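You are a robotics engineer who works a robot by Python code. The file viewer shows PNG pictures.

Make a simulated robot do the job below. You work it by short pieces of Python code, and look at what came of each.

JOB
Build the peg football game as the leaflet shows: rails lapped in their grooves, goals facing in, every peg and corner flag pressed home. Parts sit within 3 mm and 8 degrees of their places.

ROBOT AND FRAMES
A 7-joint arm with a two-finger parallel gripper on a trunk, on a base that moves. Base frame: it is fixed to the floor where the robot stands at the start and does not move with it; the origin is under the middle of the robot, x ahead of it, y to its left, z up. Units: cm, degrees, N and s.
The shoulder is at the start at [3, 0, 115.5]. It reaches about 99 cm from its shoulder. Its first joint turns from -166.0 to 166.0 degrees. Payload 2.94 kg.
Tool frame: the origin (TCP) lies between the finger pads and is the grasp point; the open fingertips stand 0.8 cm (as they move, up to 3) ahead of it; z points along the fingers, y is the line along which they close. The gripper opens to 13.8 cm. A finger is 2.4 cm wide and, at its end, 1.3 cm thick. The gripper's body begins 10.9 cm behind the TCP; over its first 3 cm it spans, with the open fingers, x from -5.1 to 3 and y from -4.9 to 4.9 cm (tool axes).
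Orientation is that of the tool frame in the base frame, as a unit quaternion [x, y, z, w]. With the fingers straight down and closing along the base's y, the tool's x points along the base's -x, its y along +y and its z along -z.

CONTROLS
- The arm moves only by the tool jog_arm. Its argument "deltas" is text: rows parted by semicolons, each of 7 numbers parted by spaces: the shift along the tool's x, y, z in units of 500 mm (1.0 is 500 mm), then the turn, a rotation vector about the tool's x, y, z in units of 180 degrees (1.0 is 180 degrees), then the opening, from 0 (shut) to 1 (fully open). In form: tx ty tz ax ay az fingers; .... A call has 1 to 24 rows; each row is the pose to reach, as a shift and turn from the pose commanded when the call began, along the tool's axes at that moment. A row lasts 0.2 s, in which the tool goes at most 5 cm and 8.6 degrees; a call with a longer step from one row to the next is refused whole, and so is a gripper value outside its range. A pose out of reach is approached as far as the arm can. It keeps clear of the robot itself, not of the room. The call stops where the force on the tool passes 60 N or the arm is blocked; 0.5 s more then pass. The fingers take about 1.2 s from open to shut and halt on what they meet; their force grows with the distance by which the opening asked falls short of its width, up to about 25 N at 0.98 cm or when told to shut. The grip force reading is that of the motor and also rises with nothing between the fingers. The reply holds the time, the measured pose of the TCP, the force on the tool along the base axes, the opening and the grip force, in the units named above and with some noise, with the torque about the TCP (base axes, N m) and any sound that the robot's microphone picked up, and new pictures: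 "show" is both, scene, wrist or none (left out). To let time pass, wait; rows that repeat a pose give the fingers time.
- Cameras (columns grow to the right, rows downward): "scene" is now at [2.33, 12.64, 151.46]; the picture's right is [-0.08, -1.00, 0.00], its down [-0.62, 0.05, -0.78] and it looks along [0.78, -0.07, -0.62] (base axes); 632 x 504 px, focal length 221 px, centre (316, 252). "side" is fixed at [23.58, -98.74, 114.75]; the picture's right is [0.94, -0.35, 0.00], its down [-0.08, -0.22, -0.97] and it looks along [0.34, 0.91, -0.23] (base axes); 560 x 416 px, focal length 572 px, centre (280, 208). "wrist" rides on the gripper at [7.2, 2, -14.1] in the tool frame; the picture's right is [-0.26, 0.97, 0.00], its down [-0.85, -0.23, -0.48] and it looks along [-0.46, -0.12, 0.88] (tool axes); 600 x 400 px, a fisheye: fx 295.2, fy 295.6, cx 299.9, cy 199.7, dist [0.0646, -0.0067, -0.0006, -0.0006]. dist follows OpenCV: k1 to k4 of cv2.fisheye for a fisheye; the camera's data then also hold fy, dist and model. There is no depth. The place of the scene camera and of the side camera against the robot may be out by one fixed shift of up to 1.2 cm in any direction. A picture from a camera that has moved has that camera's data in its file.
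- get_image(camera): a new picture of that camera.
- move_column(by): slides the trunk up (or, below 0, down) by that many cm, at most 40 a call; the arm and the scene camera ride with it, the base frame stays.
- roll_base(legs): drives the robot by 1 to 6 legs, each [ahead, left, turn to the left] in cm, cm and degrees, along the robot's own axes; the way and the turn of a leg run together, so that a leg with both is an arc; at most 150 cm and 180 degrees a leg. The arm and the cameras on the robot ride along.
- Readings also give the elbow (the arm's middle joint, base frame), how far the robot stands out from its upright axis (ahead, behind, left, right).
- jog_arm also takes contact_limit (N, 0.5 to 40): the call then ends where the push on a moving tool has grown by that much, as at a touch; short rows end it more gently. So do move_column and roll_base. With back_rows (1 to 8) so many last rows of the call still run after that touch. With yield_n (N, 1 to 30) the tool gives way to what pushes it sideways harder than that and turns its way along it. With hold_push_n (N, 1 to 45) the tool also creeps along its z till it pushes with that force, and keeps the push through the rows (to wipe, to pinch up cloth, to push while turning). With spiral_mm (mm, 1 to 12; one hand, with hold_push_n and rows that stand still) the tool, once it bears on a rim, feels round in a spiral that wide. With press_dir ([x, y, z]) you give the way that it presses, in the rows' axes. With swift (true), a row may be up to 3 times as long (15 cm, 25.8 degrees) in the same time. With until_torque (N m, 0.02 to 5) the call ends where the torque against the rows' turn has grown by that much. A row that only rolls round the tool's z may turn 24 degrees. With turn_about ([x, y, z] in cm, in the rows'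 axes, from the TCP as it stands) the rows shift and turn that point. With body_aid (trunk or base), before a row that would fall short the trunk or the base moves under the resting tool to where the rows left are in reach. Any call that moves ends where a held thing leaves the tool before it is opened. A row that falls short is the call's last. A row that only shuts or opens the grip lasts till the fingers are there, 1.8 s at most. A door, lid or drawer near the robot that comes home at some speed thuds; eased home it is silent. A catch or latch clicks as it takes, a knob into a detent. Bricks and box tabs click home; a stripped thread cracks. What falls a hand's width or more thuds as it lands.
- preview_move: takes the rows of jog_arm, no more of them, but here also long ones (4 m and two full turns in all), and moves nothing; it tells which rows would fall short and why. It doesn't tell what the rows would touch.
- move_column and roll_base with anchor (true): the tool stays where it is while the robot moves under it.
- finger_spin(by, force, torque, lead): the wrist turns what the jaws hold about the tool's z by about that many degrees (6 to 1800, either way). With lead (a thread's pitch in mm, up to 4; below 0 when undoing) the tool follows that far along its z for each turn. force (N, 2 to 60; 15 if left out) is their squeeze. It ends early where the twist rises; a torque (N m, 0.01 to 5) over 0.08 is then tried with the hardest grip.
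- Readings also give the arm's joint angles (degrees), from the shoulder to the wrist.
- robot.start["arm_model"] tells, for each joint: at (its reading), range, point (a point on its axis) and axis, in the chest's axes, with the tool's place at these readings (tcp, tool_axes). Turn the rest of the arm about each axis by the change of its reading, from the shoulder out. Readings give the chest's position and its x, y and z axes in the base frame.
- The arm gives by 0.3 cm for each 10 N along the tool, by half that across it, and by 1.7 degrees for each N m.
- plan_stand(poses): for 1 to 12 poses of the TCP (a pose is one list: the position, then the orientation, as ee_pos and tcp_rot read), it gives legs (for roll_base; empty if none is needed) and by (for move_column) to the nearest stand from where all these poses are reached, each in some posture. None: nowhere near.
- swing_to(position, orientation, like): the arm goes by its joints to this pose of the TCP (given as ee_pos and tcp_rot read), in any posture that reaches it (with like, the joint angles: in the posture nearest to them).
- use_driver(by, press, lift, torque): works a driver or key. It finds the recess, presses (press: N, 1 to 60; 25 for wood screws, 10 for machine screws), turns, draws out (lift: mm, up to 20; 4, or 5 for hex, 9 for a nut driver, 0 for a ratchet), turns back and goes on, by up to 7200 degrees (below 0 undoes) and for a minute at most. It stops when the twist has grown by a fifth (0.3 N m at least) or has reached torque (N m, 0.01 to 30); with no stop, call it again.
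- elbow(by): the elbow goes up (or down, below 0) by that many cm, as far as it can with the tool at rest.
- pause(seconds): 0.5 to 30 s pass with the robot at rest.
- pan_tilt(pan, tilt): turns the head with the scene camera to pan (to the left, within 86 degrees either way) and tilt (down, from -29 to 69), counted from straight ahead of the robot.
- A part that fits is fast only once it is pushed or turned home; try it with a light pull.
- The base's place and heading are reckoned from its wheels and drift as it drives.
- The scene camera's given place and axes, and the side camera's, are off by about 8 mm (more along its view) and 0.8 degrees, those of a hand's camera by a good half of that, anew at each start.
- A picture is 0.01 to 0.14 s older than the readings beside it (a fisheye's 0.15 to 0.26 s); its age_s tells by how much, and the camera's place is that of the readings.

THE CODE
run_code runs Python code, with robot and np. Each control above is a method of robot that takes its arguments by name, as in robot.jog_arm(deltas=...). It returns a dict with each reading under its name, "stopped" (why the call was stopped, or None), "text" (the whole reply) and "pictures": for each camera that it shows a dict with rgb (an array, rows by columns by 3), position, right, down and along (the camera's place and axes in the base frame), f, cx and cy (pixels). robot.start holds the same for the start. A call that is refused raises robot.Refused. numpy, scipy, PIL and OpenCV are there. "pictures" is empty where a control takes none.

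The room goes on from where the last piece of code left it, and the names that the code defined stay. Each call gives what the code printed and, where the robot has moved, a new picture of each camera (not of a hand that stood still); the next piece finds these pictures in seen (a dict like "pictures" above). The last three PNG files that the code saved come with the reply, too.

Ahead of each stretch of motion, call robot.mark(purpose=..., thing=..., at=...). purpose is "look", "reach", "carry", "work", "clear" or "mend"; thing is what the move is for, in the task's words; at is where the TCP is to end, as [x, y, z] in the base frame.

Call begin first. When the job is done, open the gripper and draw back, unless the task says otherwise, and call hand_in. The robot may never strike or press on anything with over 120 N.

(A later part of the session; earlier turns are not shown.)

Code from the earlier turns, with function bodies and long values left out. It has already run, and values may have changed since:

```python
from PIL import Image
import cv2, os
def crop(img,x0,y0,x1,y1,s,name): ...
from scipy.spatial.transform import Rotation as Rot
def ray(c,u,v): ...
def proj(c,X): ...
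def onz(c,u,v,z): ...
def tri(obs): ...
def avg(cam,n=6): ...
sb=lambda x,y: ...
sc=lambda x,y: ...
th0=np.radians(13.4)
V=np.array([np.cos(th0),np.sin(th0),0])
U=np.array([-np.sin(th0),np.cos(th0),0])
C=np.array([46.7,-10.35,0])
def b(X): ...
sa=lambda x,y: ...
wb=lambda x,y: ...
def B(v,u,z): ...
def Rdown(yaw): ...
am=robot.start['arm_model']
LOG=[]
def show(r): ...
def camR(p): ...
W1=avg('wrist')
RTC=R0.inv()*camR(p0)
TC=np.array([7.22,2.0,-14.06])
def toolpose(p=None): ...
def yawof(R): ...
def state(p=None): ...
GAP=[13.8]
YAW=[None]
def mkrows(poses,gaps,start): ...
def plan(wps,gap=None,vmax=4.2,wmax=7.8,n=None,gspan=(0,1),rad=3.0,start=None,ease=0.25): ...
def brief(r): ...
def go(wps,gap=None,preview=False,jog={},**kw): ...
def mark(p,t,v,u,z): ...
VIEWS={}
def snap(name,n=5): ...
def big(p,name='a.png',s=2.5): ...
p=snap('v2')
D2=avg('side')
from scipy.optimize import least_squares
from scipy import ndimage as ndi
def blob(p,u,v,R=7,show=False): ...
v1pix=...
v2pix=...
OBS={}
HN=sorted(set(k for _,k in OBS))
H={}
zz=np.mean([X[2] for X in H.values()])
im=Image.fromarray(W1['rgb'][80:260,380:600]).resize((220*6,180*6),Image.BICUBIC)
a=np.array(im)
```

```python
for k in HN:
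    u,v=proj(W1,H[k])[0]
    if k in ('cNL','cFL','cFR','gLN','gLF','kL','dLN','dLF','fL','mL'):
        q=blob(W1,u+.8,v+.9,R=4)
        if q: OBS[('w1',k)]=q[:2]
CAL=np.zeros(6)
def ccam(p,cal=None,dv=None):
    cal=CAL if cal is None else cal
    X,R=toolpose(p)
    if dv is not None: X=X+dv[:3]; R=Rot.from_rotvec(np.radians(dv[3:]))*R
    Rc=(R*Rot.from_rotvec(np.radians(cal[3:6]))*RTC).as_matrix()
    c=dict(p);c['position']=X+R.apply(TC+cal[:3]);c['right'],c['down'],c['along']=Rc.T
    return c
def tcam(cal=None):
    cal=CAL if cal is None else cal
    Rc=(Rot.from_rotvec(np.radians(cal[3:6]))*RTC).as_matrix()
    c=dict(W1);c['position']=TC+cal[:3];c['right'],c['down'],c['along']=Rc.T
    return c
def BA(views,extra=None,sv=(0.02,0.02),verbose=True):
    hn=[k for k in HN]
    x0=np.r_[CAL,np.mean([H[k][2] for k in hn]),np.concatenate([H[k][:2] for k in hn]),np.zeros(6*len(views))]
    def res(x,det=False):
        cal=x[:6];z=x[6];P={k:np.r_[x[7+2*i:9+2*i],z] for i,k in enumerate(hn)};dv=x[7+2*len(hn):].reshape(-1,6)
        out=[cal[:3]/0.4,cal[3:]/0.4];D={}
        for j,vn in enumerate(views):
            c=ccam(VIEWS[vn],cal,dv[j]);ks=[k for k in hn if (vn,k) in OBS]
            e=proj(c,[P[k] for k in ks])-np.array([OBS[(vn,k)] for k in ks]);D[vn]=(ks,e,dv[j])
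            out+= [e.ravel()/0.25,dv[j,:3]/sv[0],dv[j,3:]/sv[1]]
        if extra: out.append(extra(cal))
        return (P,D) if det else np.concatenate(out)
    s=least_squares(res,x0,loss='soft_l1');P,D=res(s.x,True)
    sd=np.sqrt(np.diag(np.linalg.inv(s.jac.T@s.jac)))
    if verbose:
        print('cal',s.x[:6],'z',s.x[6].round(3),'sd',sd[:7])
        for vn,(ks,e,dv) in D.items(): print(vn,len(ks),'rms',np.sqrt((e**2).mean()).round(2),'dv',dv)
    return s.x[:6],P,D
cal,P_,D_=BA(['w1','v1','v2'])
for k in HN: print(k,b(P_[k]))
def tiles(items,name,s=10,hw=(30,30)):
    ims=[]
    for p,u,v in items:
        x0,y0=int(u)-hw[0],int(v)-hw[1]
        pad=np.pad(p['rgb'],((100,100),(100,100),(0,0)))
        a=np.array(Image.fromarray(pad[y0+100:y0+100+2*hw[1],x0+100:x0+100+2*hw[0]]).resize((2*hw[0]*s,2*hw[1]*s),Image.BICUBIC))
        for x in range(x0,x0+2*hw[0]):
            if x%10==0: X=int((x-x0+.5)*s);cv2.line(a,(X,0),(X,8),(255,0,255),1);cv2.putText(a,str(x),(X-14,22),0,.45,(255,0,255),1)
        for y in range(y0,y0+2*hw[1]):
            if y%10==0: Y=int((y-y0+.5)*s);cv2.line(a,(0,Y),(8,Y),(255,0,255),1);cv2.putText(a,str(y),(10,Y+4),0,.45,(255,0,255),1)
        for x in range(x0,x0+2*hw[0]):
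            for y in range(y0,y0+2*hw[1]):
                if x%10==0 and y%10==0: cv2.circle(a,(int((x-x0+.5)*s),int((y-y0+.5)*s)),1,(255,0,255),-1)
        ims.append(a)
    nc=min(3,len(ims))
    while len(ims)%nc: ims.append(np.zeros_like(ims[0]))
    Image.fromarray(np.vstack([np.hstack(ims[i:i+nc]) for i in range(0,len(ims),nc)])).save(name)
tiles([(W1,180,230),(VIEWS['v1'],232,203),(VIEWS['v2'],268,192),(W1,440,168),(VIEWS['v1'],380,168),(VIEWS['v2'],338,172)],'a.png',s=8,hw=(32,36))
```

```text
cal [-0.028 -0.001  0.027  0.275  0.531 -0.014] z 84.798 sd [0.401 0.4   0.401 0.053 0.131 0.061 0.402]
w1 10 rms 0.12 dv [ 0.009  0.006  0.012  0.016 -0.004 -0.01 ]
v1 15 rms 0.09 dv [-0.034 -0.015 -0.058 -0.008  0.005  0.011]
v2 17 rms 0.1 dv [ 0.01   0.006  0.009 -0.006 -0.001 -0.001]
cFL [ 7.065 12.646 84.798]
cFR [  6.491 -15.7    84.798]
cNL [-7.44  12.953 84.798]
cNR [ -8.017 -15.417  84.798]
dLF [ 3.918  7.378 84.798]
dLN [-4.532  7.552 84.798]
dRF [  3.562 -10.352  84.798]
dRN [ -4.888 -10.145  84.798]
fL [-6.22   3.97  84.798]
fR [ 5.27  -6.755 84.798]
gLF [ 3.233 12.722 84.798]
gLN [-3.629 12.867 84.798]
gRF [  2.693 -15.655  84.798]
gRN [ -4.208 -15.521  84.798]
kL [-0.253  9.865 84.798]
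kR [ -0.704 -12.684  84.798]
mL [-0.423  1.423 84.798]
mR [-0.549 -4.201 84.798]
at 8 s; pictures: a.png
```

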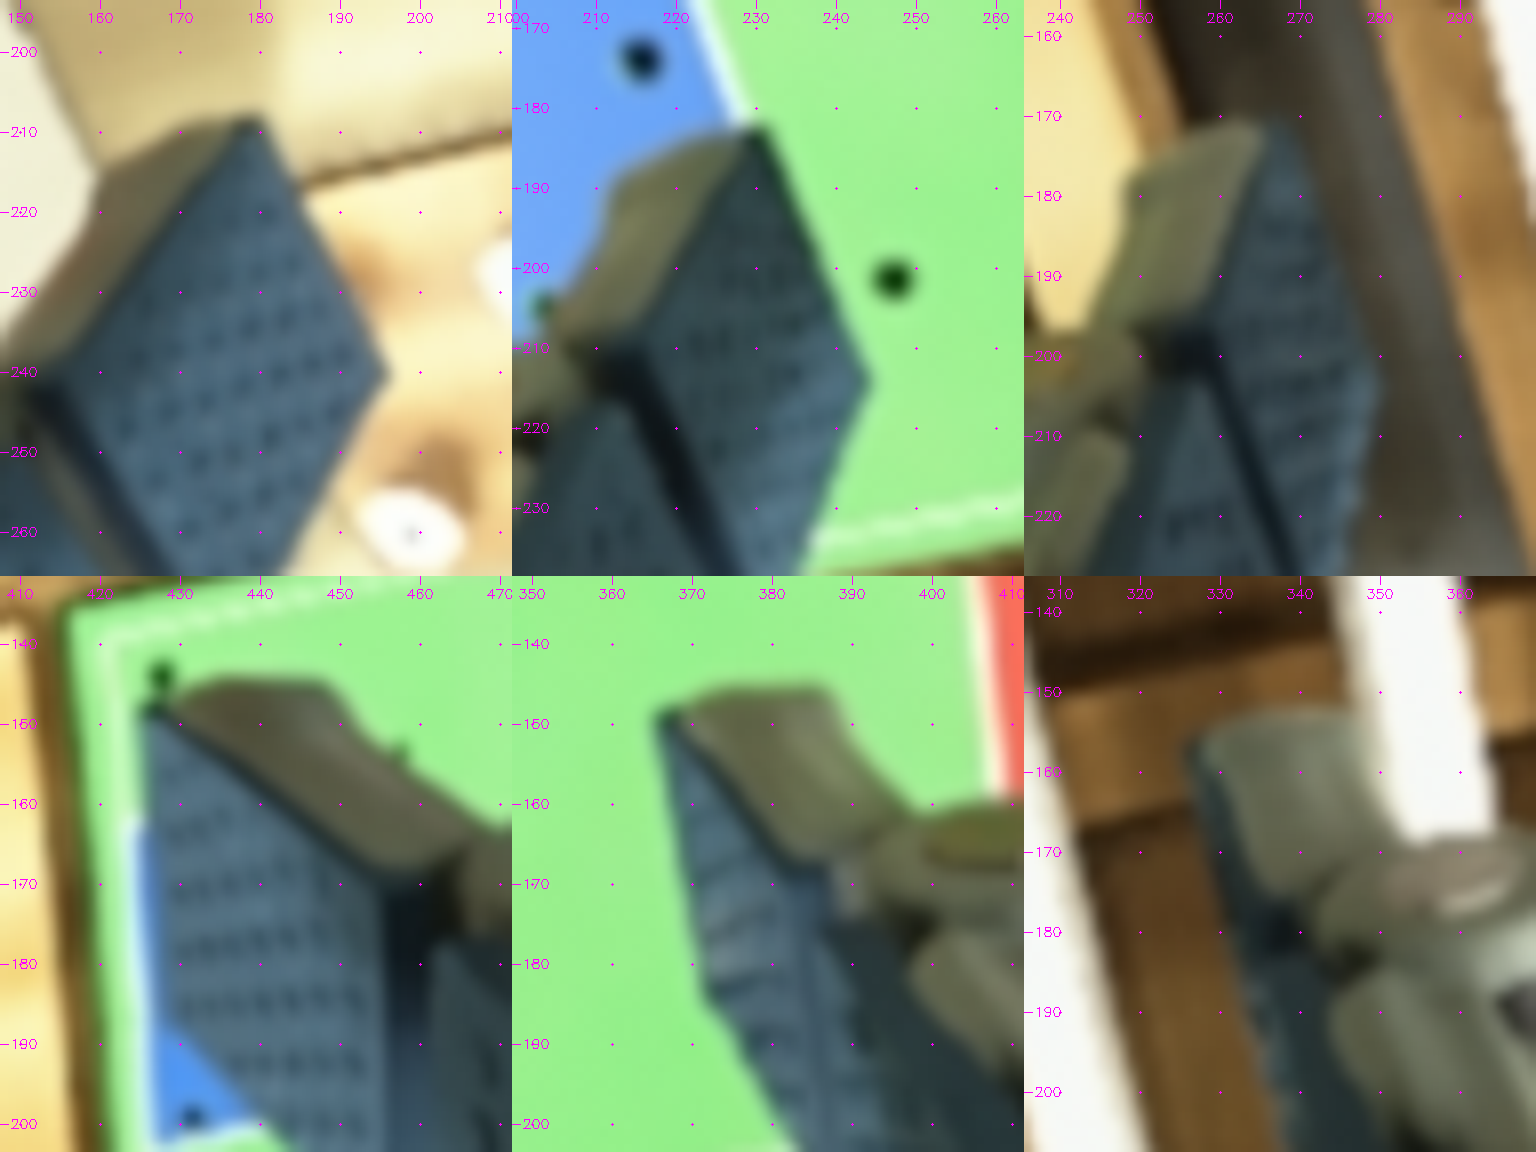

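```python
FING={13.82:[(1,-1,180.3,208),(-1,-1,196.5,240.3),(1,1,424.7,147.8),(-1,1,427.3,186.5)],
8.03:[(1,-1,231.3,182),(-1,-1,244.5,214),(1,1,365,148.7),(-1,1,371.5,184)],
3.39:[(1,-1,267.5,170.3),(-1,-1,280,203),(1,1,325.3,156.3)]}
def fres(x):
    c=tcam(np.r_[x[:3],cal[3:]]);out=[]
    for i,(g,L) in enumerate(FING.items()):
        for sx,sy,u,v in L:
            out+=list((proj(c,[sx*x[3],sy*(g/2+x[7]),x[4+i]])[0]-[u,v])/0.5)
    return np.r_[out,(x[4]-0.8)/0.07,x[2]/0.4,x[7]/0.1]
s=least_squares(fres,[0,0,0,1.1,.8,2.5,3,0]);print(s.x,np.round(s.fun*.5,1))
FT=s.x[:3].copy()
cal,P_,D_=BA(['w1','v1','v2'],extra=lambda c:(c[:3]-FT)/np.array([.04,.03,.1]))
CAL=cal;H=P_
def fitboard(H):
    L=['cFL','cNL','gLF','gLN','kL','dLF','dLN','mL','fL'];Rr=['cNR','cFR','gRN','gRF','kR','dRN','dRF','mR','fR']
    ctr=np.mean([H[k] for k in L+Rr],0)
    d=(H['cFL']-H['cFR'])+(H['cNL']-H['cNR'])+(H['gLF']-H['gRF'])+(H['gLN']-H['gRN'])
    e=(H['cFL']-H['cNL'])+(H['cFR']-H['cNR'])
    return ctr,np.arctan2(-d[0],d[1]),np.arctan2(e[1],e[0])
ctr,a1,a2=fitboard(H);print(ctr,np.degrees([a1,a2]))
def setframe(ctr,a):
    global th0,V,U,C
    th0=a;V=np.array([np.cos(a),np.sin(a),0]);U=np.array([-np.sin(a),np.cos(a),0]);C=np.array([ctr[0],ctr[1],0])
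setframe(ctr,a1);ZB=ctr[2]
for k in HN: print(k,b(H[k]))
print(state())
def ortho(p,v0,v1,u0,u1,z,s=40,grid=1,cam=None):
    c=ccam(p) if cam is None else cam
    vs=v1-(np.arange(int((v1-v0)*s))+.5)/s;us=u1-(np.arange(int((u1-u0)*s))+.5)/s
    vv,uu=np.meshgrid(vs,us,indexing='ij');X=C+vv[...,None]*V+uu[...,None]*U+np.array([0,0,z])
    q=proj(c,X.reshape(-1,3)).reshape(*vv.shape,2).astype(np.float32)
    a=cv2.remap(p['rgb'],q[...,0],q[...,1],cv2.INTER_CUBIC)
    if grid:
        for v in np.arange(np.ceil(v0/grid)*grid,v1,grid):
            Y=int((v1-v)*s);cv2.putText(a,'%g'%round(v,2),(2,Y+4),0,.4,(255,0,255),1)
            for u in np.arange(np.ceil(u0/grid)*grid,u1,grid): cv2.circle(a,(int((u1-u)*s),Y),1,(255,0,255),-1)
        for u in np.arange(np.ceil(u0/grid)*grid,u1,grid): cv2.putText(a,'%g'%round(u,2),(int((u1-u)*s)-8,12),0,.4,(255,0,255),1)
    return a
def save(a,name): Image.fromarray(a).save(name)
save(ortho(VIEWS['v1'],-13,13,-20,20,ZB,s=38),'a.png')
save(ortho(VIEWS['v2'],-13,13,-20,20,ZB,s=38),'b.png')
```

```text
[-0.103 -0.066  0.632  1.164  0.781  2.667  3.019  0.075] [-0.3 -0.4 -0.2 -0.7 -0.2  0.3  0.3  0.5  0.3 -0.  -0.  -0.  -0.   0.1 -0.2  0.3  0.7  0.  -0.7  0.2  0.2 -0.3 -0.1  0.8  0.4]
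cal [-0.103 -0.065  0.613  0.275  0.531 -0.012] z 84.215 sd [0.04  0.03  0.102 0.053 0.131 0.061 0.112]
w1 10 rms 0.12 dv [ 0.009  0.006  0.012  0.016 -0.004 -0.01 ]
v1 15 rms 0.09 dv [-0.032 -0.015 -0.058 -0.008  0.006  0.011]
v2 17 rms 0.1 dv [ 0.01   0.007  0.009 -0.006 -0.001 -0.001]
[ 46.643 -11.862  84.215] [12.253 12.235]
cFL [ 7.261 14.185 84.215]
cFR [  7.255 -14.165  84.215]
cNL [-7.246 14.202 84.215]
cNR [ -7.255 -14.172  84.215]
dLF [ 4.221  8.855 84.215]
dLN [-4.23   8.86  84.215]
dRF [ 4.22  -8.876 84.215]
dRN [-4.233 -8.838 84.215]
fL [-5.847  5.245 84.215]
fR [ 5.855 -5.246 84.215]
gLF [ 3.43  14.185 84.215]
gLN [-3.434 14.192 84.215]
gRF [  3.457 -14.196  84.215]
gRN [ -3.445 -14.2    84.215]
kL [ 0.001 11.258 84.215]
kR [  0.002 -11.293  84.215]
mL [ 0.     2.815 84.215]
mR [-0.014 -2.81  84.215]
([1.29, 24.94, 96.93], 1.34, 'lean v,u', [0.01, -0.33])
at 8 s; pictures: a.png, b.png
```

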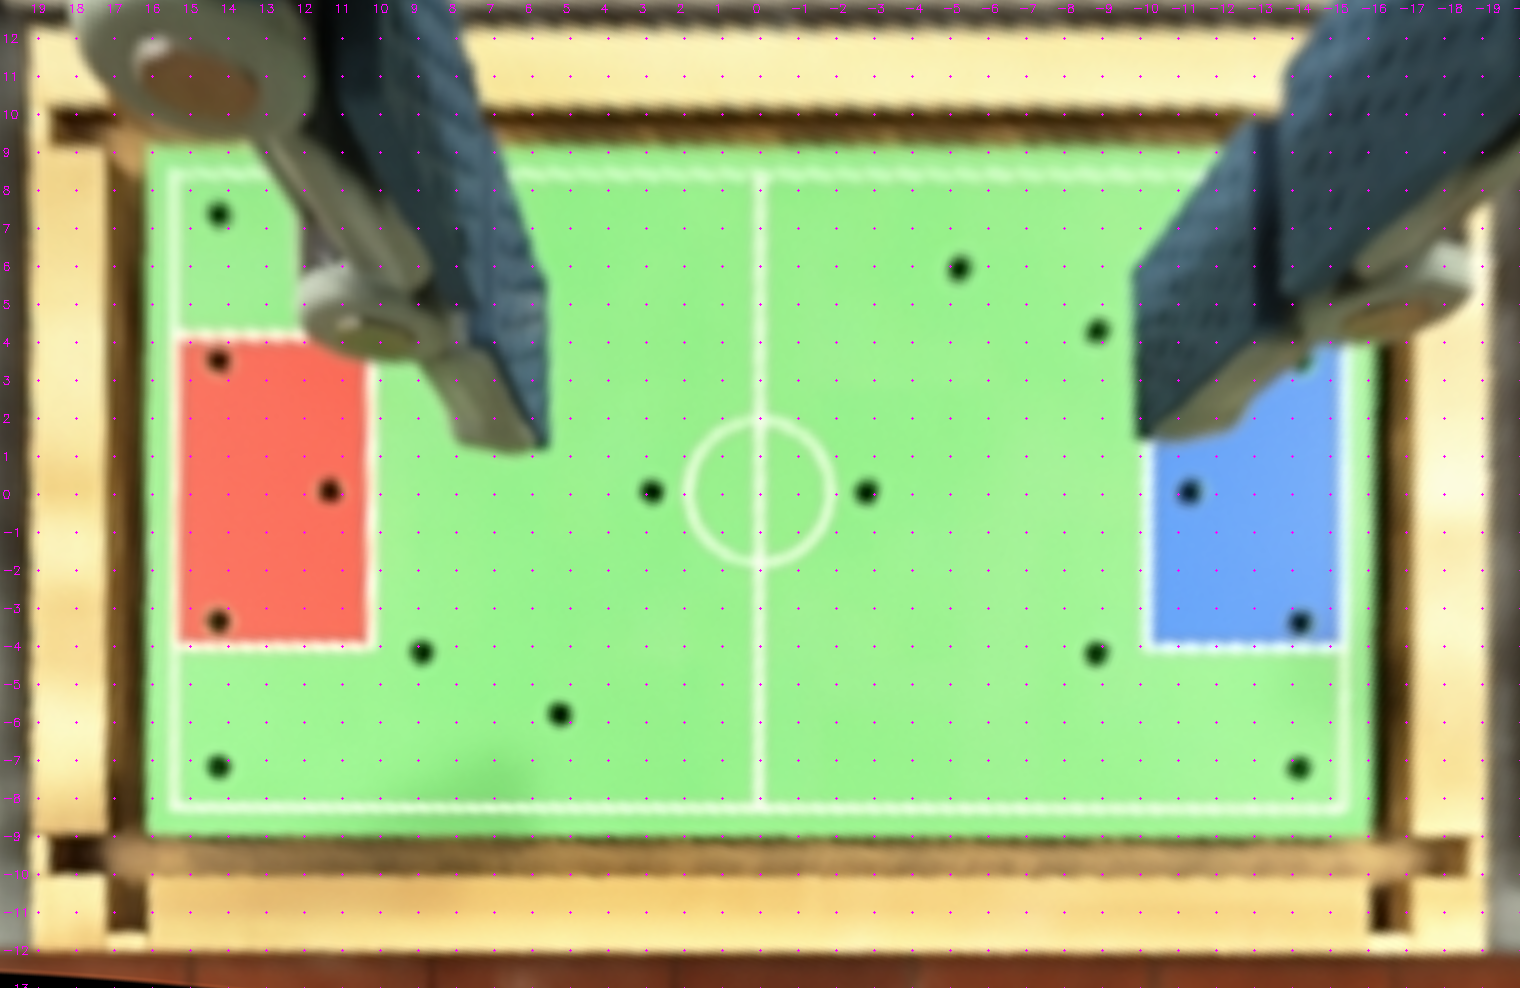

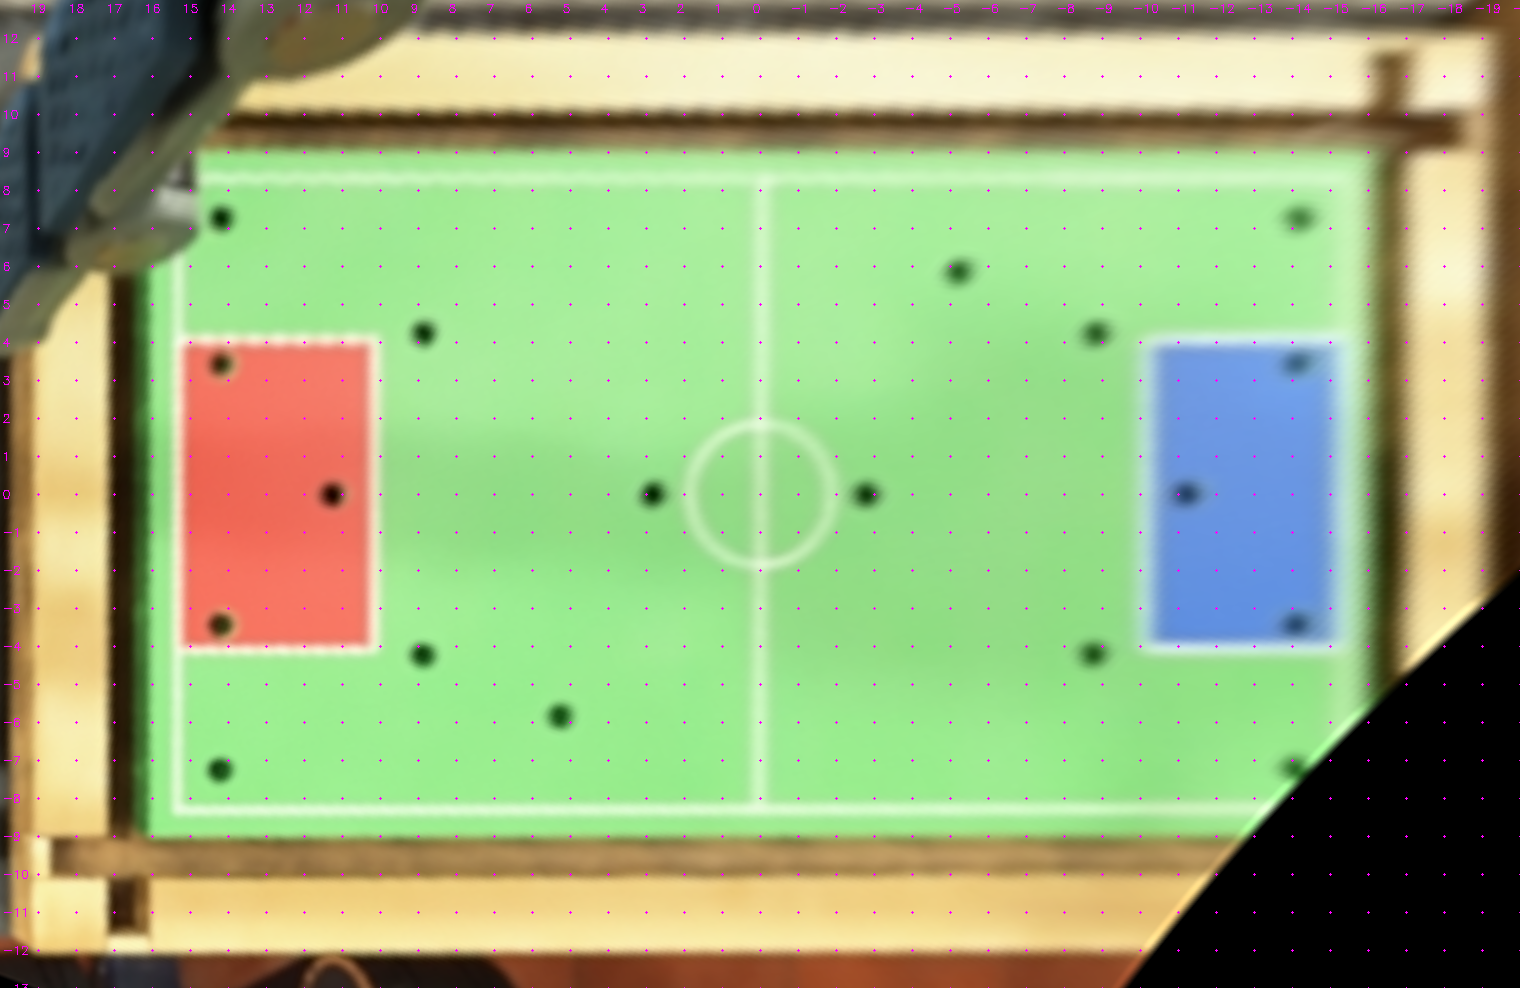

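```python
a,c_=VIEWS['v1'],VIEWS['v2']
tiles([(a,530,45),(a,530,260),(a,578,105),(c_,270,38),(c_,326,26),(c_,362,318)],'a.png',s=8,hw=(32,36))
tiles([(c_,398,95),(c_,450,90),(c_,436,265),(a,568,225)],'b.png',s=8,hw=(32,30))
```

```text
at 8 s; pictures: a.png, b.png
```

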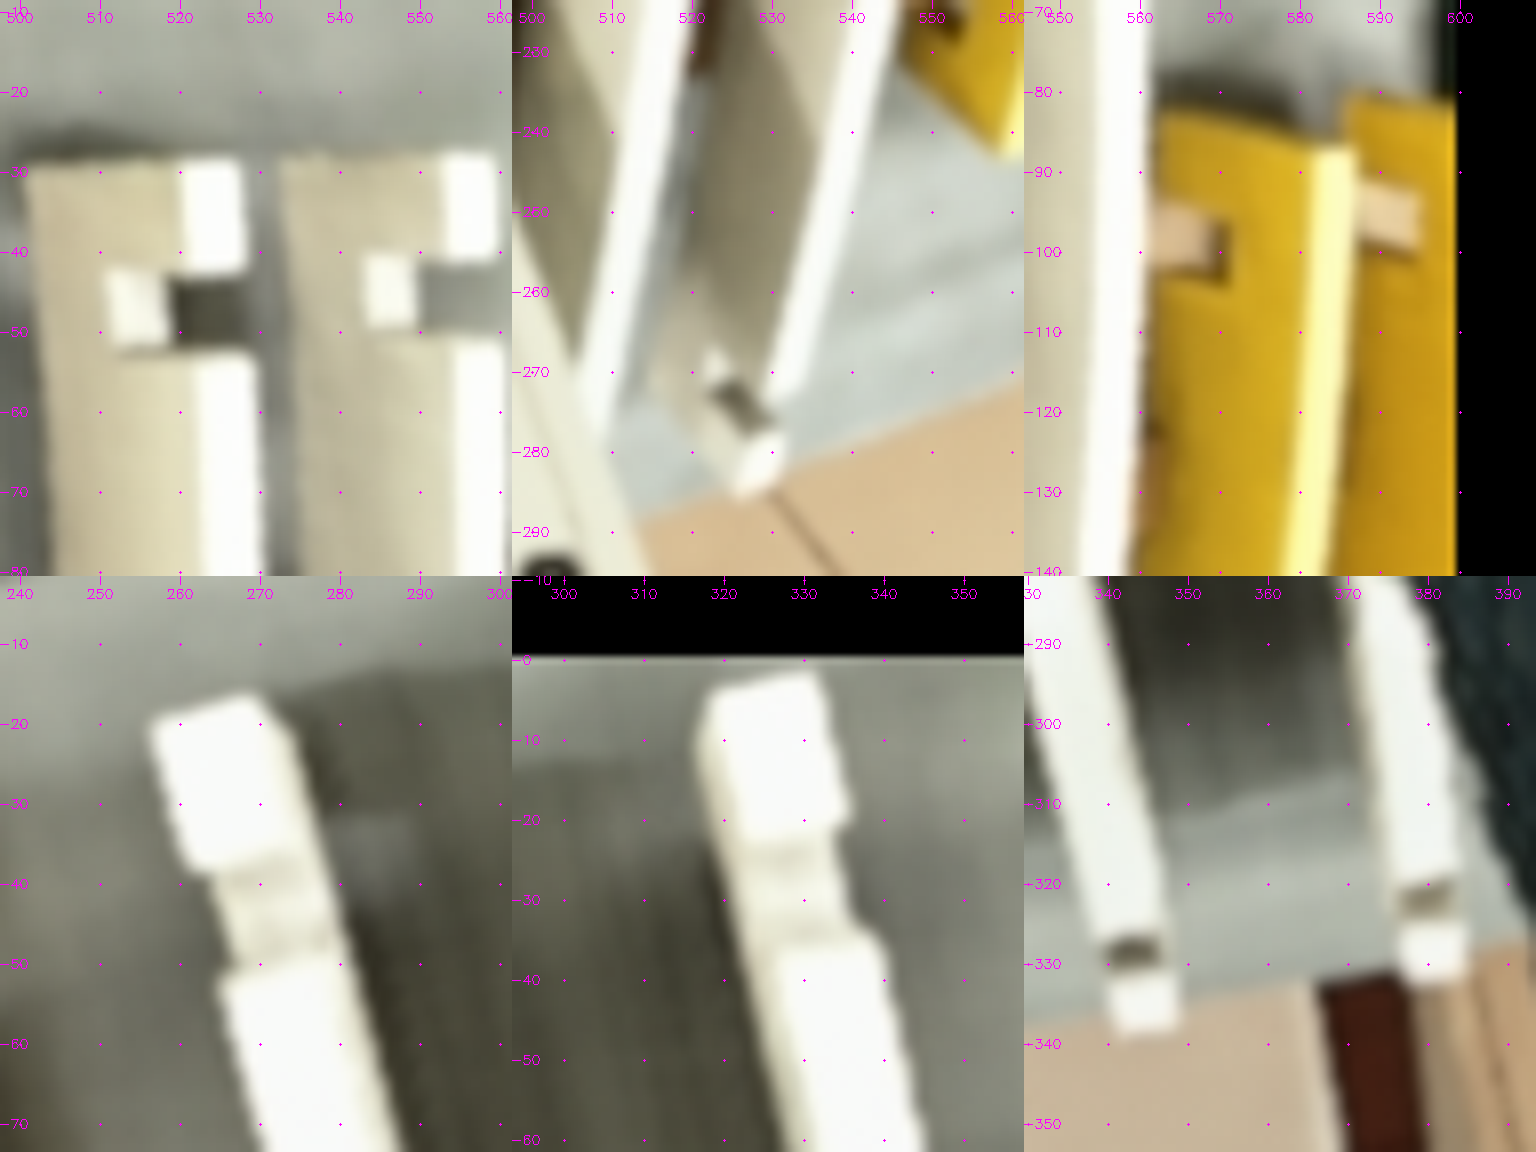

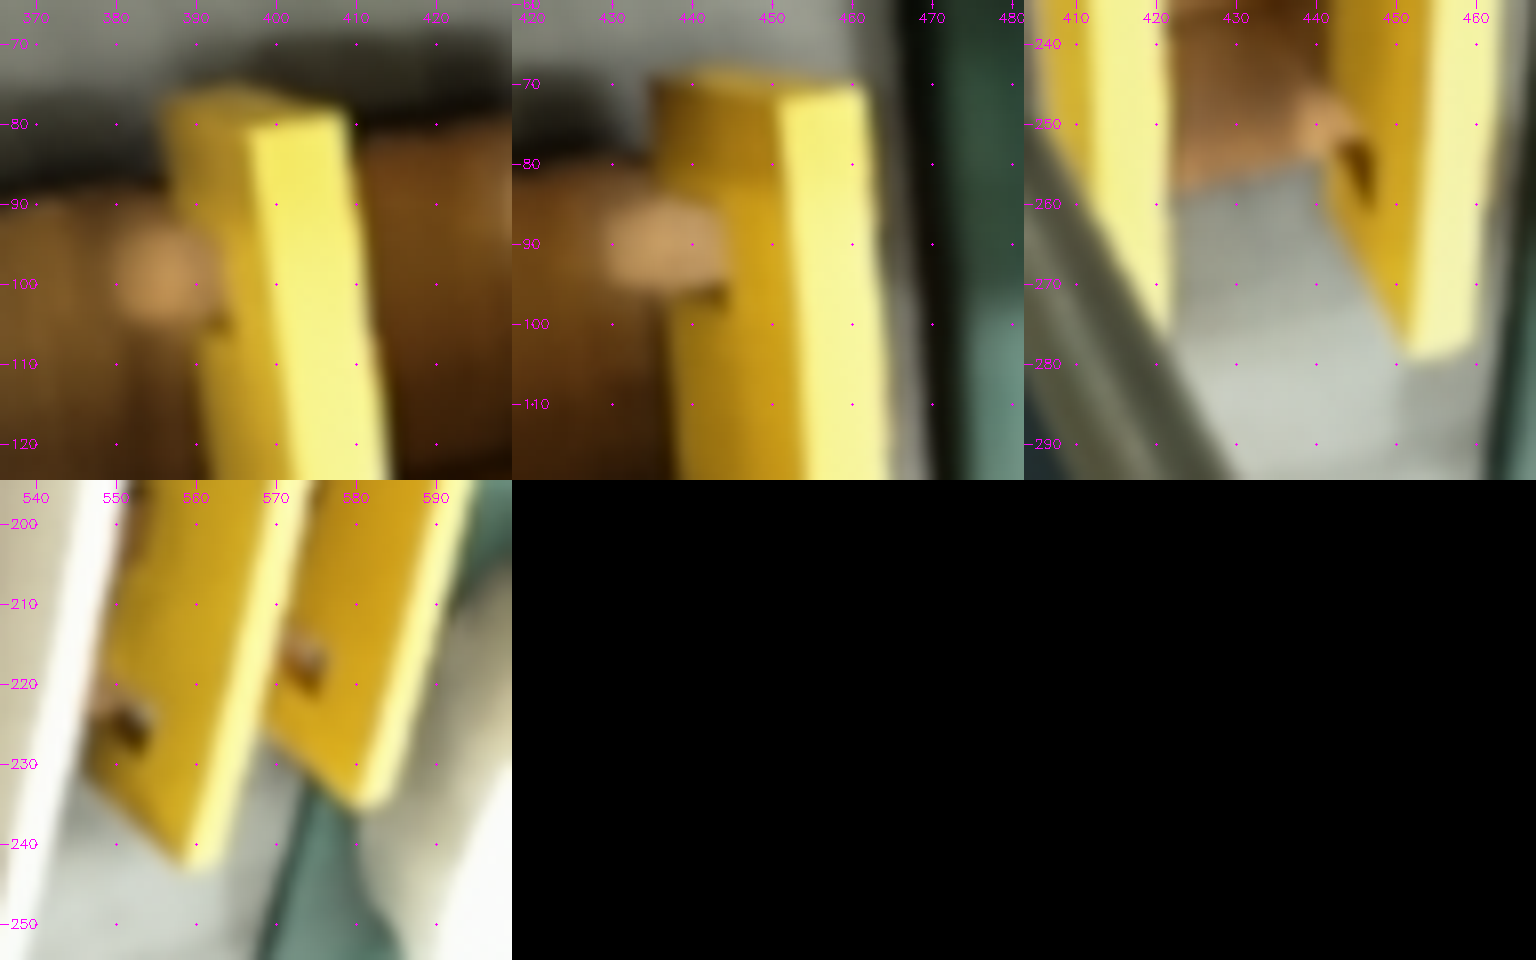

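```python
def loc(p,vn=None,keys=None,R=6,verbose=True,zb=None):
    """camera refined on the board's holes (weak prior on the reported pose)"""
    c=ccam(p);obs={}
    for k in (keys or HN):
        u,v=proj(c,H[k])[0]
        if not(8<u<592 and 8<v<392): continue
        d=np.linalg.norm(H[k]-c['position']); Rr=int(np.clip(round(0.33*295/d+3),4,12))
        q=blob(p,u,v,R=Rr)
        if q and np.hypot(q[0]-u,q[1]-v)<4: obs[k]=q[:2]
    ks=list(obs)
    def res(dv): return np.r_[((proj(ccam(p,None,dv),[H[k] for k in ks])-np.array([obs[k] for k in ks]))/0.2).ravel(),dv[:3]/0.08,dv[3:]/0.06]
    s=least_squares(res,np.zeros(6),loss='cauchy')
    e=(s.fun[:-6]*0.2).reshape(-1,2);good=[k for k,x in zip(ks,e) if np.hypot(*x)<0.7]
    if verbose: print('loc',len(good),'/',len(ks),'rms',np.sqrt(np.mean([x@x/2 for x in e if np.hypot(*x)<0.7])).round(2),'dv(v,u,z)',np.round([s.x[:3]@V,s.x[:3]@U,s.x[2]],3),'rot',s.x[3:])
    if vn:
        for k in good: OBS[(vn,k)]=obs[k]
    return ccam(p,None,s.x),s.x
A,_=loc(VIEWS['v1']);Bc,_=loc(VIEWS['v2'])
T={'w1 near':((523.8,28.5),(263,17.8)),'w1 n1':((524.5,42.3),(267.5,37.3)),'w1 n2':((525.7,52.7),(271.3,50)),
'w2 near':((556,27.7),(324.8,2.7)),'w2 n1':((556.7,41.3),(329,22)),'w2 n2':((557.5,51.3),(332.5,35)),'w2 n3':((531.3,273.3),(379.8,320)),'w2 n4':((529.5,277.7),(380.3,325)),'w2 far':((527,285.3),(380.8,332)),
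'y1 near':((584,87),(402.3,79.3)),'y2 far':((582,235.5),(455.5,279))}
zs=[]
for k,(p1,p2) in T.items():
    X,e=tri([(A,*p1),(Bc,*p2)]);print(k,b(X),np.round(e,2))
    if k[0]=='w': zs.append(X[2])
zw=np.mean(zs);print(zw)
for k,uv in {'w1 near':(263,17.8),'n1':(267.5,37.3),'n2':(271.3,50),'n3':(343,326.5),'n4':(344,331.3),'far':(344.8,338.5)}.items(): print(k,b(onz(Bc,*uv,zw)))
def onu(c,u,v,uu):
    d=ray(c,u,v);return c['position']+d*(uu-b(c['position'])[1])/(d@U)
def onv(c,u,v,vv):
    d=ray(c,u,v);return c['position']+d*(vv-b(c['position'])[0])/(d@V)
u1=b(onz(Bc,263,17.8,zw))[1]
print('bottom',b(onu(A,500.7,28.7,u1-.4)),'notch',b(onu(A,510.7,42,u1-.4)),'top',b(onu(A,520,28.5,u1-.4)))
save(ortho(VIEWS['v2'],-12,30,22,42,zw,s=30,cam=Bc),'a.png')
```

```text
loc 15 / 15 rms 0.07 dv(v,u,z) [-0.032 -0.007 -0.072] rot [-0.018  0.006  0.035]
loc 17 / 17 rms 0.09 dv(v,u,z) [0.023 0.016 0.018] rot [-0.021  0.031 -0.014]
w1 near [-9.299 24.446 86.372] [0.02 0.02]
w1 n1 [-7.8   24.396 86.341] [0.04 0.04]
w1 n2 [-6.734 24.427 86.398] [0.01 0.01]
w2 near [-9.288 29.238 86.381] [0.02 0.02]
w2 n1 [-7.778 29.215 86.375] [0.01 0.01]
w2 n2 [-6.705 29.245 86.411] [0.05 0.05]
w2 n3 [25.383 29.252 86.536] [0.02 0.02]
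w2 n4 [26.479 29.25  86.458] [0.07 0.07]
w2 far [28.223 29.232 86.381] [0.03 0.03]
y1 near [-2.241 34.136 86.259] [0.04 0.04]
y2 far [21.125 39.035 86.397] [0.01 0.01]
86.40601681641483
w1 near [-9.313 24.452 86.406]
n1 [-7.757 24.397 86.406]
n2 [-6.726 24.427 86.406]
n3 [25.524 24.496 86.406]
n4 [26.585 24.474 86.406]
far [28.234 24.347 86.406]
bottom [-9.333 24.052 82.677] notch [-7.838 24.052 84.348] top [-9.297 24.052 86.21 ]
at 8 s; pictures: a.png
```

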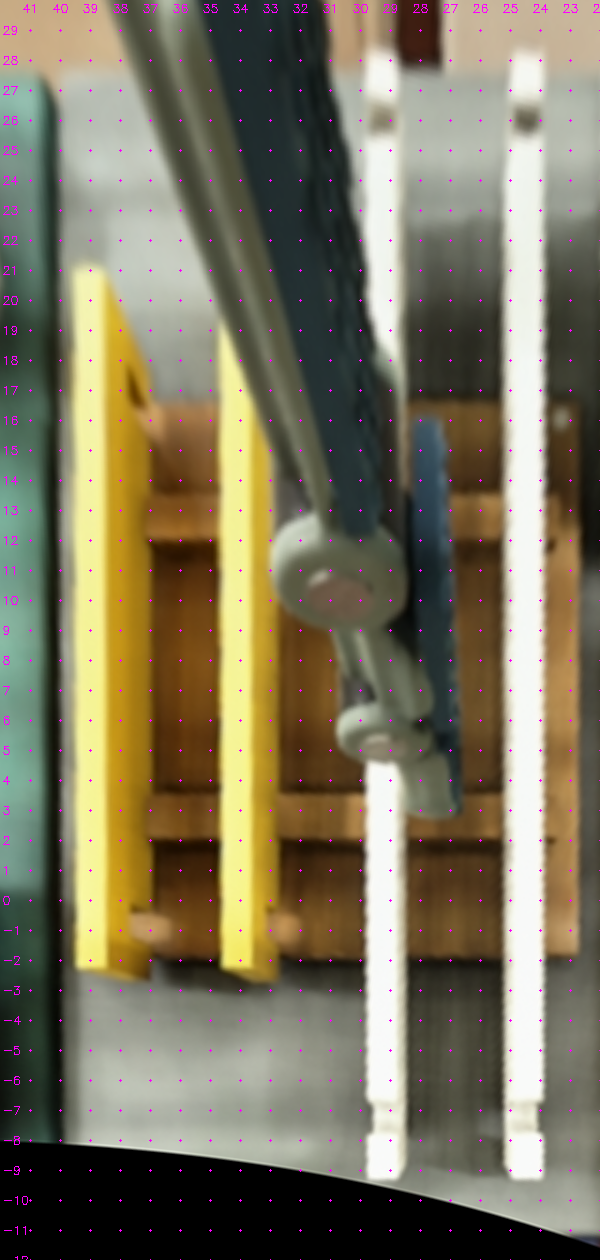

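```python
mark('reach','first white rail',9.4,24.43,87.4)
r=go([(9.4,24.43,92,0),(9.4,24.43,87.4,0)],gap=2.6,vmax=2.5,rad=2.5)
p=snap('v3');big(p);c3,dv=loc(p,'v3')
```

```text
t 9.9 stop None ee [ 9.61 24.79 87.18] F [-0.4, 0.1, -0.3] M [0.02, -0.02, 0.03] gap 2.57 grip 0.1 q [-36.6, 45.3, -6.6, 93.4, 7.1, 41.4, 27.0]
  >> joints allow a turn about the tool's z of: [180.0, -240.0]
([9.59, 24.51, 87.22], -0.09, 'lean v,u', [0.32, 0.11])
loc 6 / 6 rms 0.13 dv(v,u,z) [0.132 0.207 0.03 ] rot [ 0.002  0.007 -0.01 ]
at 10 s; pictures: scene, wrist, side, a.png
```

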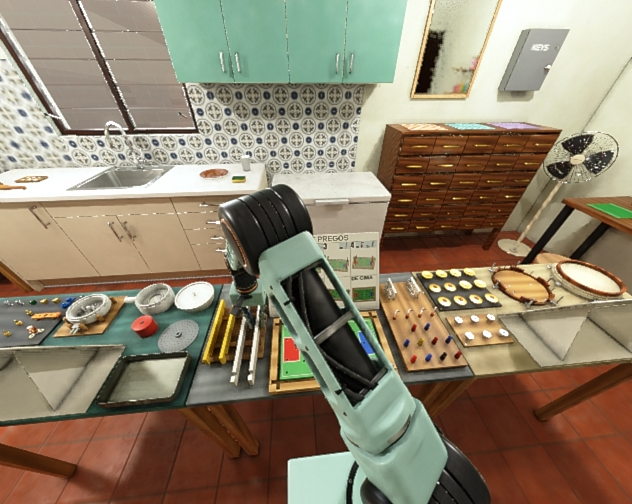

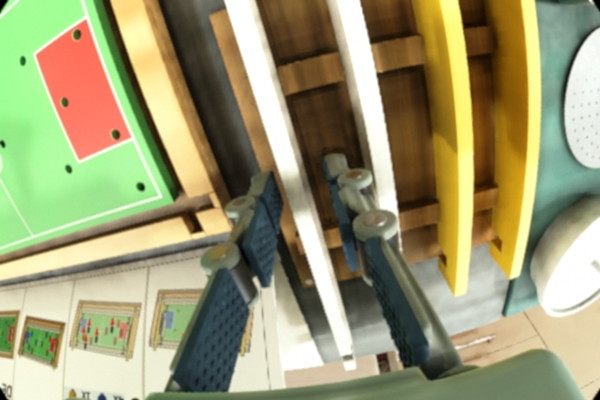

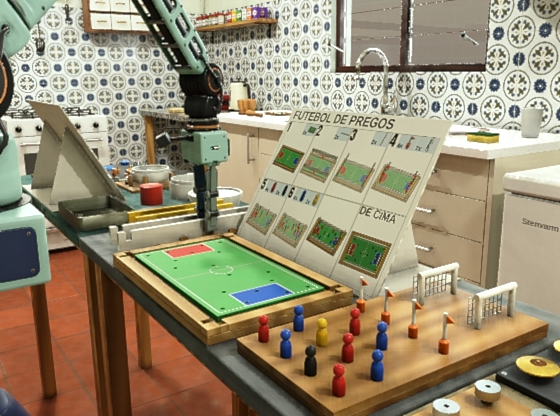

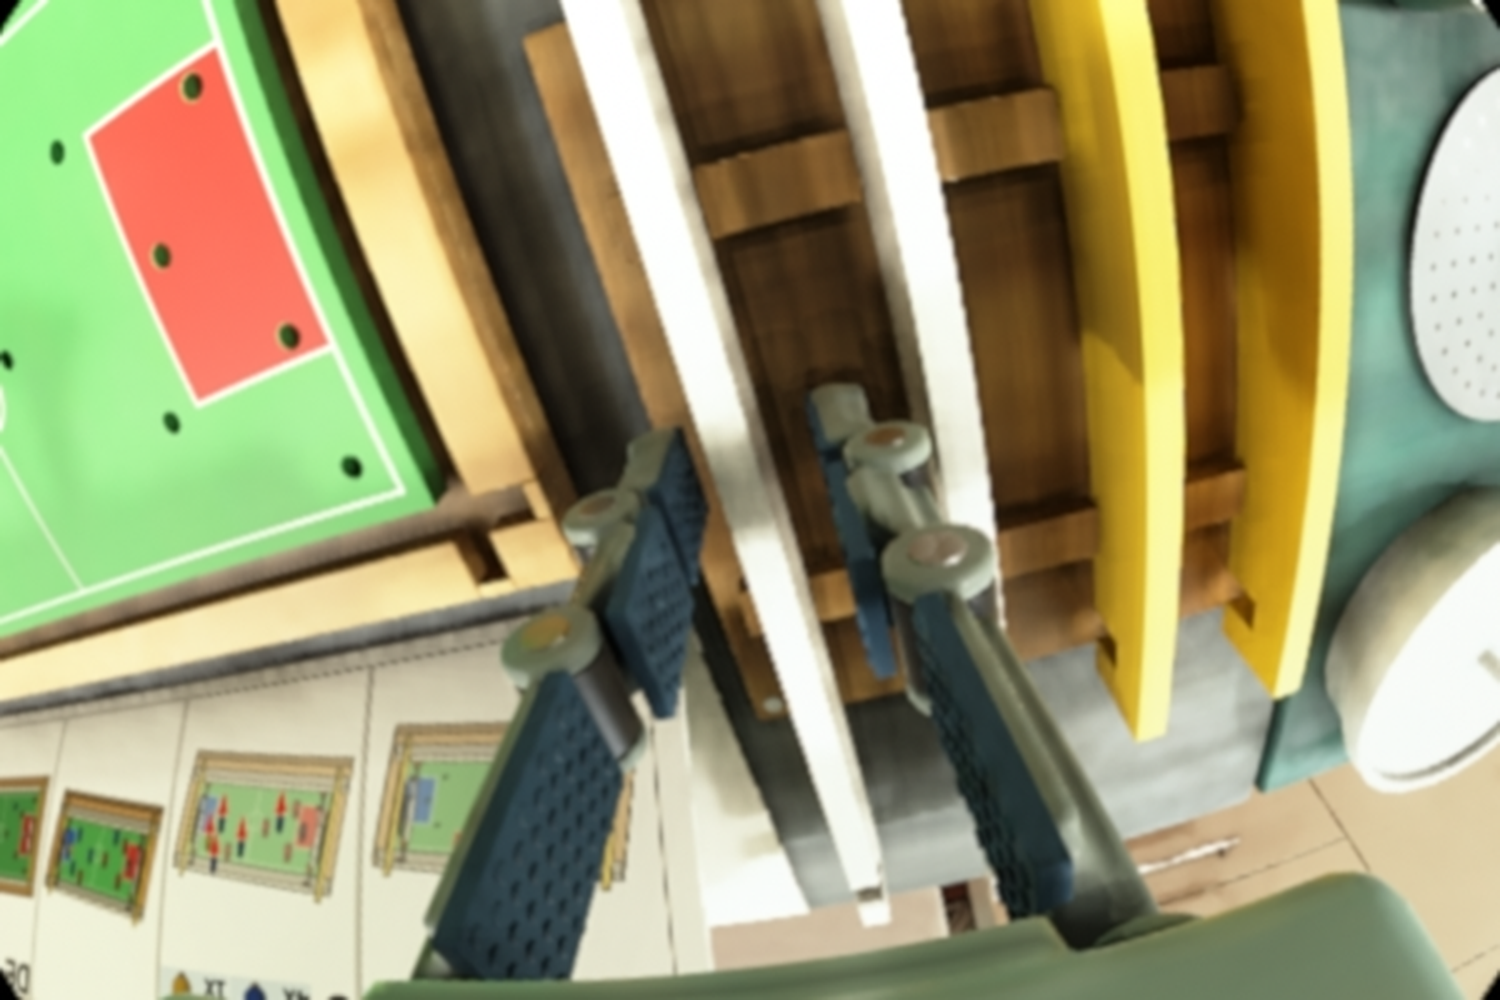

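```python
def tpose(p,dv):
    X,R=toolpose(p); return X+dv[:3],Rot.from_rotvec(np.radians(dv[3:]))*R
def pstr(P):
    X,R=P;z=R.apply([0,0,1]);return f"vuz {np.round(b(X),2)} yaw {yawof(R):.2f} lean {np.round(np.degrees([z@V,z@U]),2)}"
def FK(r):
    q=np.radians(np.array(r['joint angles'])-np.array(am['at']));X=np.array(am['tcp'],float);R=Rot.from_matrix(np.array(am['tool_axes']).T)
    for i in range(6,-1,-1):
        Ri=Rot.from_rotvec(np.array(am['axis'][i])/np.linalg.norm(am['axis'][i])*q[i]);pp=np.array(am['point'][i]);X=pp+Ri.apply(X-pp);R=Ri*R
    Rc=Rot.from_matrix(np.array(r['chest axes']).T)
    return np.array(r['chest position'])+Rc.apply(X),Rc*R
for rr,vn in zip(LOG[-3:],['v1','v2','v3']):
    _,dv_=loc(VIEWS[vn],verbose=False)
    print(vn,'\n vis',pstr(tpose(VIEWS[vn],dv_)),'\n cam',pstr(toolpose(VIEWS[vn])),'\n ee ',pstr((np.array(rr['ee_pos']),Rot.from_quat(rr['tcp_rot']))),'\n FK ',pstr(FK(rr)),rr['chest position'],rr['chest axes'][0],rr['chest axes'][2],rr['trunk travel left (down, up)'])
def draw(p,c,lines,name='a.png',s=2.5,box=None):
    x0,y0,x1,y1=box or (0,0,p['rgb'].shape[1],p['rgb'].shape[0])
    a=np.array(Image.fromarray(p['rgb'][y0:y1,x0:x1]).resize((int((x1-x0)*s),int((y1-y0)*s)),Image.BICUBIC))
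    for L in lines:
        L=np.array(L);pts=np.concatenate([np.linspace(L[i],L[i+1],25) for i in range(len(L)-1)])
        ok=((pts-c['position'])@c['along'])>0
        q=(proj(c,pts[ok])-[x0,y0]+.5)*s-.5
        if len(q)>1: cv2.polylines(a,[np.round(q*16).astype(np.int32)],False,(255,0,255),1,cv2.LINE_AA,4)
    if name: save(a,name)
    return a
def rect(v0,v1,u0,u1,z): return [B(v0,u0,z),B(v1,u0,z),B(v1,u1,z),B(v0,u1,z),B(v0,u0,z)]
draw(p,c3,[rect(-9.25,28.05,23.93,24.93,86.35),rect(-9.25,28.05,28.74,29.74,86.35),rect(9.05,10.1,-18.7,18.7,ZB),rect(-11.6,11.6,16.1,17.15,ZB),rect(-2.2,21,33.6,34.6,86.35),rect(-2.2,21,38.45,39.45,86.35)])
```

```text
v1 
 vis vuz [ -2.75  -0.54 100.96] yaw 0.98 lean [-0.22 -0.01] 
 cam vuz [ -2.72  -0.53 101.03] yaw 0.94 lean [-0.21  0.01] 
 ee  vuz [ -2.71  -0.43 101.01] yaw 1.19 lean [-0.1   0.13] 
 FK  vuz [ -2.84  -0.48 101.01] yaw 1.11 lean [-0.3   0.06] [9.39, -24.16, 115.49] [0.9756, 0.2195, 0.0] [0.0, 0.0, 1.0] [-37.5, 7.9]
v2 
 vis vuz [ 1.31 24.96 96.95] yaw 1.33 lean [-0.02 -0.35] 
 cam vuz [ 1.29 24.94 96.93] yaw 1.34 lean [ 0.01 -0.33] 
 ee  vuz [ 1.35 24.99 96.89] yaw 1.41 lean [-0.03 -0.34] 
 FK  vuz [ 1.23 24.95 96.96] yaw 1.47 lean [-0.11 -0.33] [9.4, -24.16, 115.47] [0.9756, 0.2195, 0.0] [0.0, 0.0, 1.0] [-37.5, 7.9]
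v3 
 vis vuz [ 9.72 24.71 87.25] yaw -0.10 lean [0.31 0.11] 
 cam vuz [ 9.59 24.51 87.22] yaw -0.09 lean [0.32 0.11] 
 ee  vuz [ 9.61 24.79 87.18] yaw -0.08 lean [0.13 0.1 ] 
 FK  vuz [ 9.48 24.65 87.31] yaw 0.06 lean [0.25 0.17] [9.39, -24.16, 115.47] [0.9756, 0.2195, 0.0] [0.0, 0.0, 1.0] [-37.5, 7.9]
at 10 s; pictures: a.png
```

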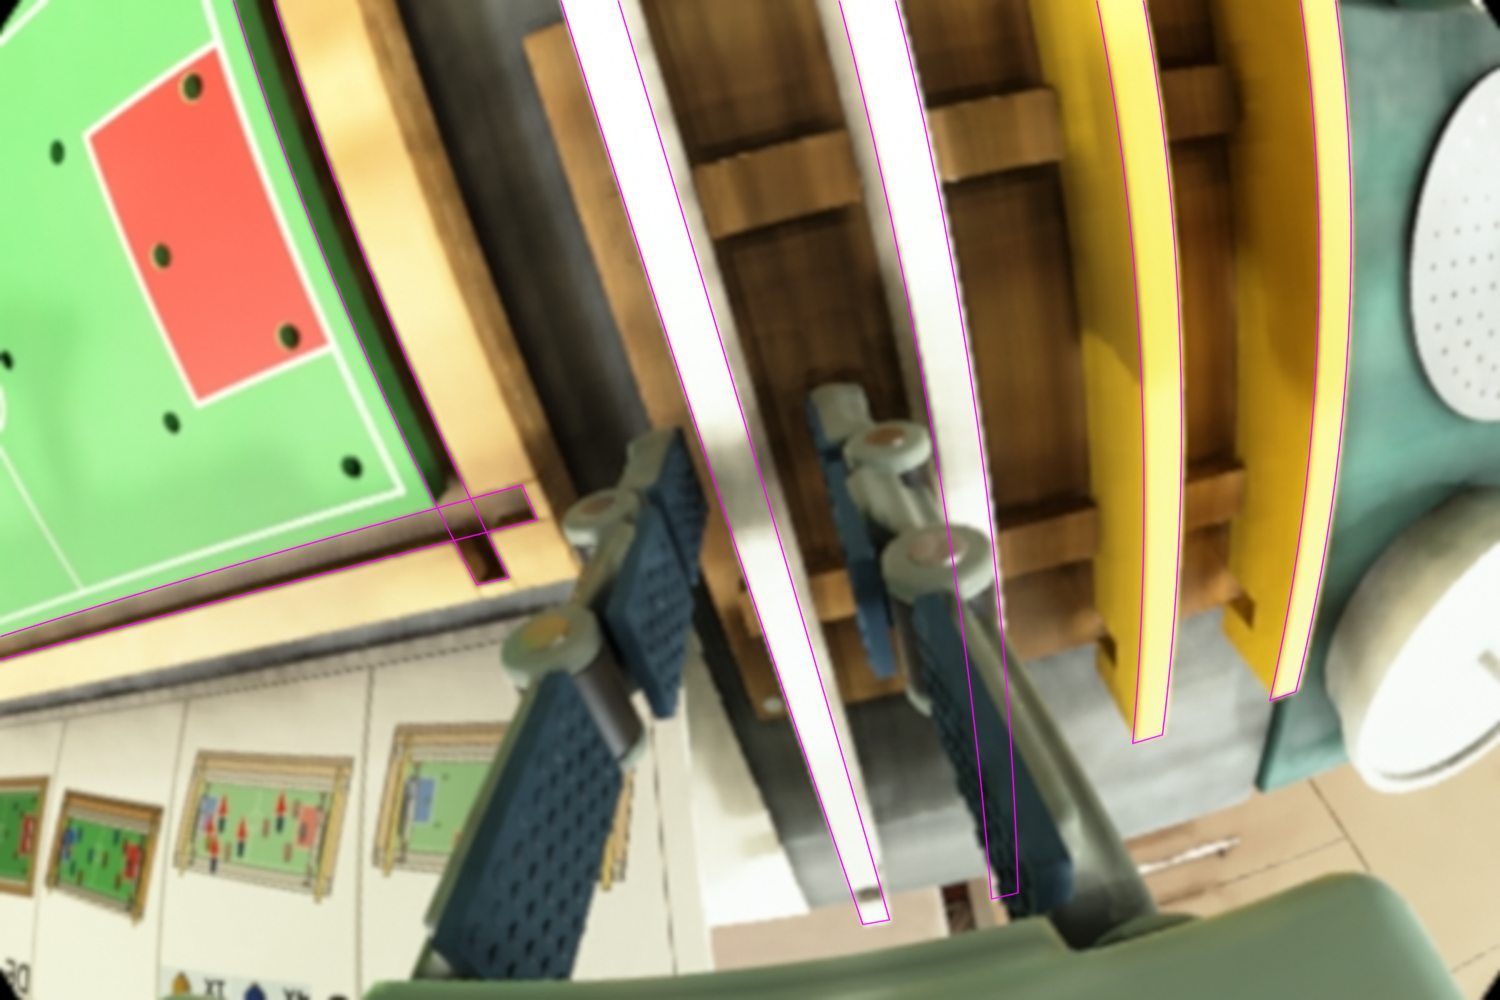

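```python
def comp(A_,B_): return A_[0]+A_[1].apply(B_[0]),A_[1]*B_[1]
def inv(A_): return -A_[1].inv().apply(A_[0]),A_[1].inv()
t0=np.radians(13.4);Vo=np.array([np.cos(t0),np.sin(t0),0]);Uo=np.array([-np.sin(t0),np.cos(t0),0])
Bo=lambda v,u,z:(np.array([46.7,-10.35,z])+v*Vo+u*Uo,Rot.from_euler('z',t0)*Rot.from_quat([0,1,0,0]))
cm=toolpose(VIEWS['w1'])
for vn,tg,nx in (('w1',Bo(-3,-2,101),'v1'),('v1',Bo(1.5,23.5,97),'v2'),('v2',(B(9.4,24.43,87.4),Rdown(0)),'v3')):
    cm=comp(comp(cm,inv(toolpose(VIEWS[vn]))),tg)
    print(nx,'cmd',pstr(cm),'| true',pstr(tpose(VIEWS[nx],loc(VIEWS[nx],verbose=False)[1])))
CMD=[cm]
HIST=[]
def run(poses,gs,**jog):
    nch=int(np.ceil(len(poses)/24)); per=int(np.ceil(len(poses)/nch))
    for i in range(0,len(poses),per):
        r=robot.jog_arm(deltas=mkrows(poses[i:i+per],gs[i:i+per],CMD[0]),**jog); LOG.append(r)
        CMD[0]=poses[min(i+per,len(poses))-1]
        if r['stopped']: break
    GAP[0]=gs[-1]
    brief(r)
    if r['stopped']:
        CMD[0]=toolpose()
    return r
def go(wps,gap=None,preview=False,jog={},tail=None,lean=(0,0),**kw):
    poses,gs,st,yend=plan(wps,gap,start=CMD[0],**kw)
    if any(lean):
        rv=np.radians(lean[1])*V-np.radians(lean[0])*U
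        n=len(poses);poses=[(X,Rot.from_rotvec(rv*min(1,(i+1)/n*1.3))*R) for i,(X,R) in enumerate(poses)]
    for g in (tail or []): poses.append(poses[-1]);gs.append(g)
    if preview:
        k=max(1,int(np.ceil(len(poses)/24)));idx=list(range(len(poses)-1,-1,-k))[::-1]
        print(len(poses),robot.preview_move(deltas=mkrows([poses[i] for i in idx],[gs[i] for i in idx],st))['text']);return
    r=run(poses,gs,**jog);YAW[0]=yend
    return r
def look(name,n=4,keys=None):
    p=snap(name,n);c,dv=loc(p,name,keys=keys);P=tpose(p,dv)
    print('cmd ',pstr(CMD[0]));print('true',pstr(P));print('cam ',pstr(toolpose(p)));print('FK  ',pstr(FK(LOG[-1])))
    HIST.append((name,CMD[0],P,LOG[-1]));CAMS[name]=c;TP[name]=P
    return p,c,P
CAMS={'v1':A,'v2':Bc,'v3':c3};TP={}
```

```text
v1 cmd vuz [ -2.58  -0.59 101.  ] yaw 1.15 lean [0. 0.] | true vuz [ -2.75  -0.54 100.96] yaw 0.98 lean [-0.22 -0.01]
v2 cmd vuz [ 1.47 24.94 96.98] yaw 1.35 lean [ 0.21 -0.01] | true vuz [ 1.31 24.96 96.95] yaw 1.33 lean [-0.02 -0.35]
v3 cmd vuz [ 9.61 24.49 87.47] yaw 0.01 lean [0.2  0.32] | true vuz [ 9.72 24.71 87.25] yaw -0.10 lean [0.31 0.11]
at 10 s; pictures: none, as the robot has not moved
```

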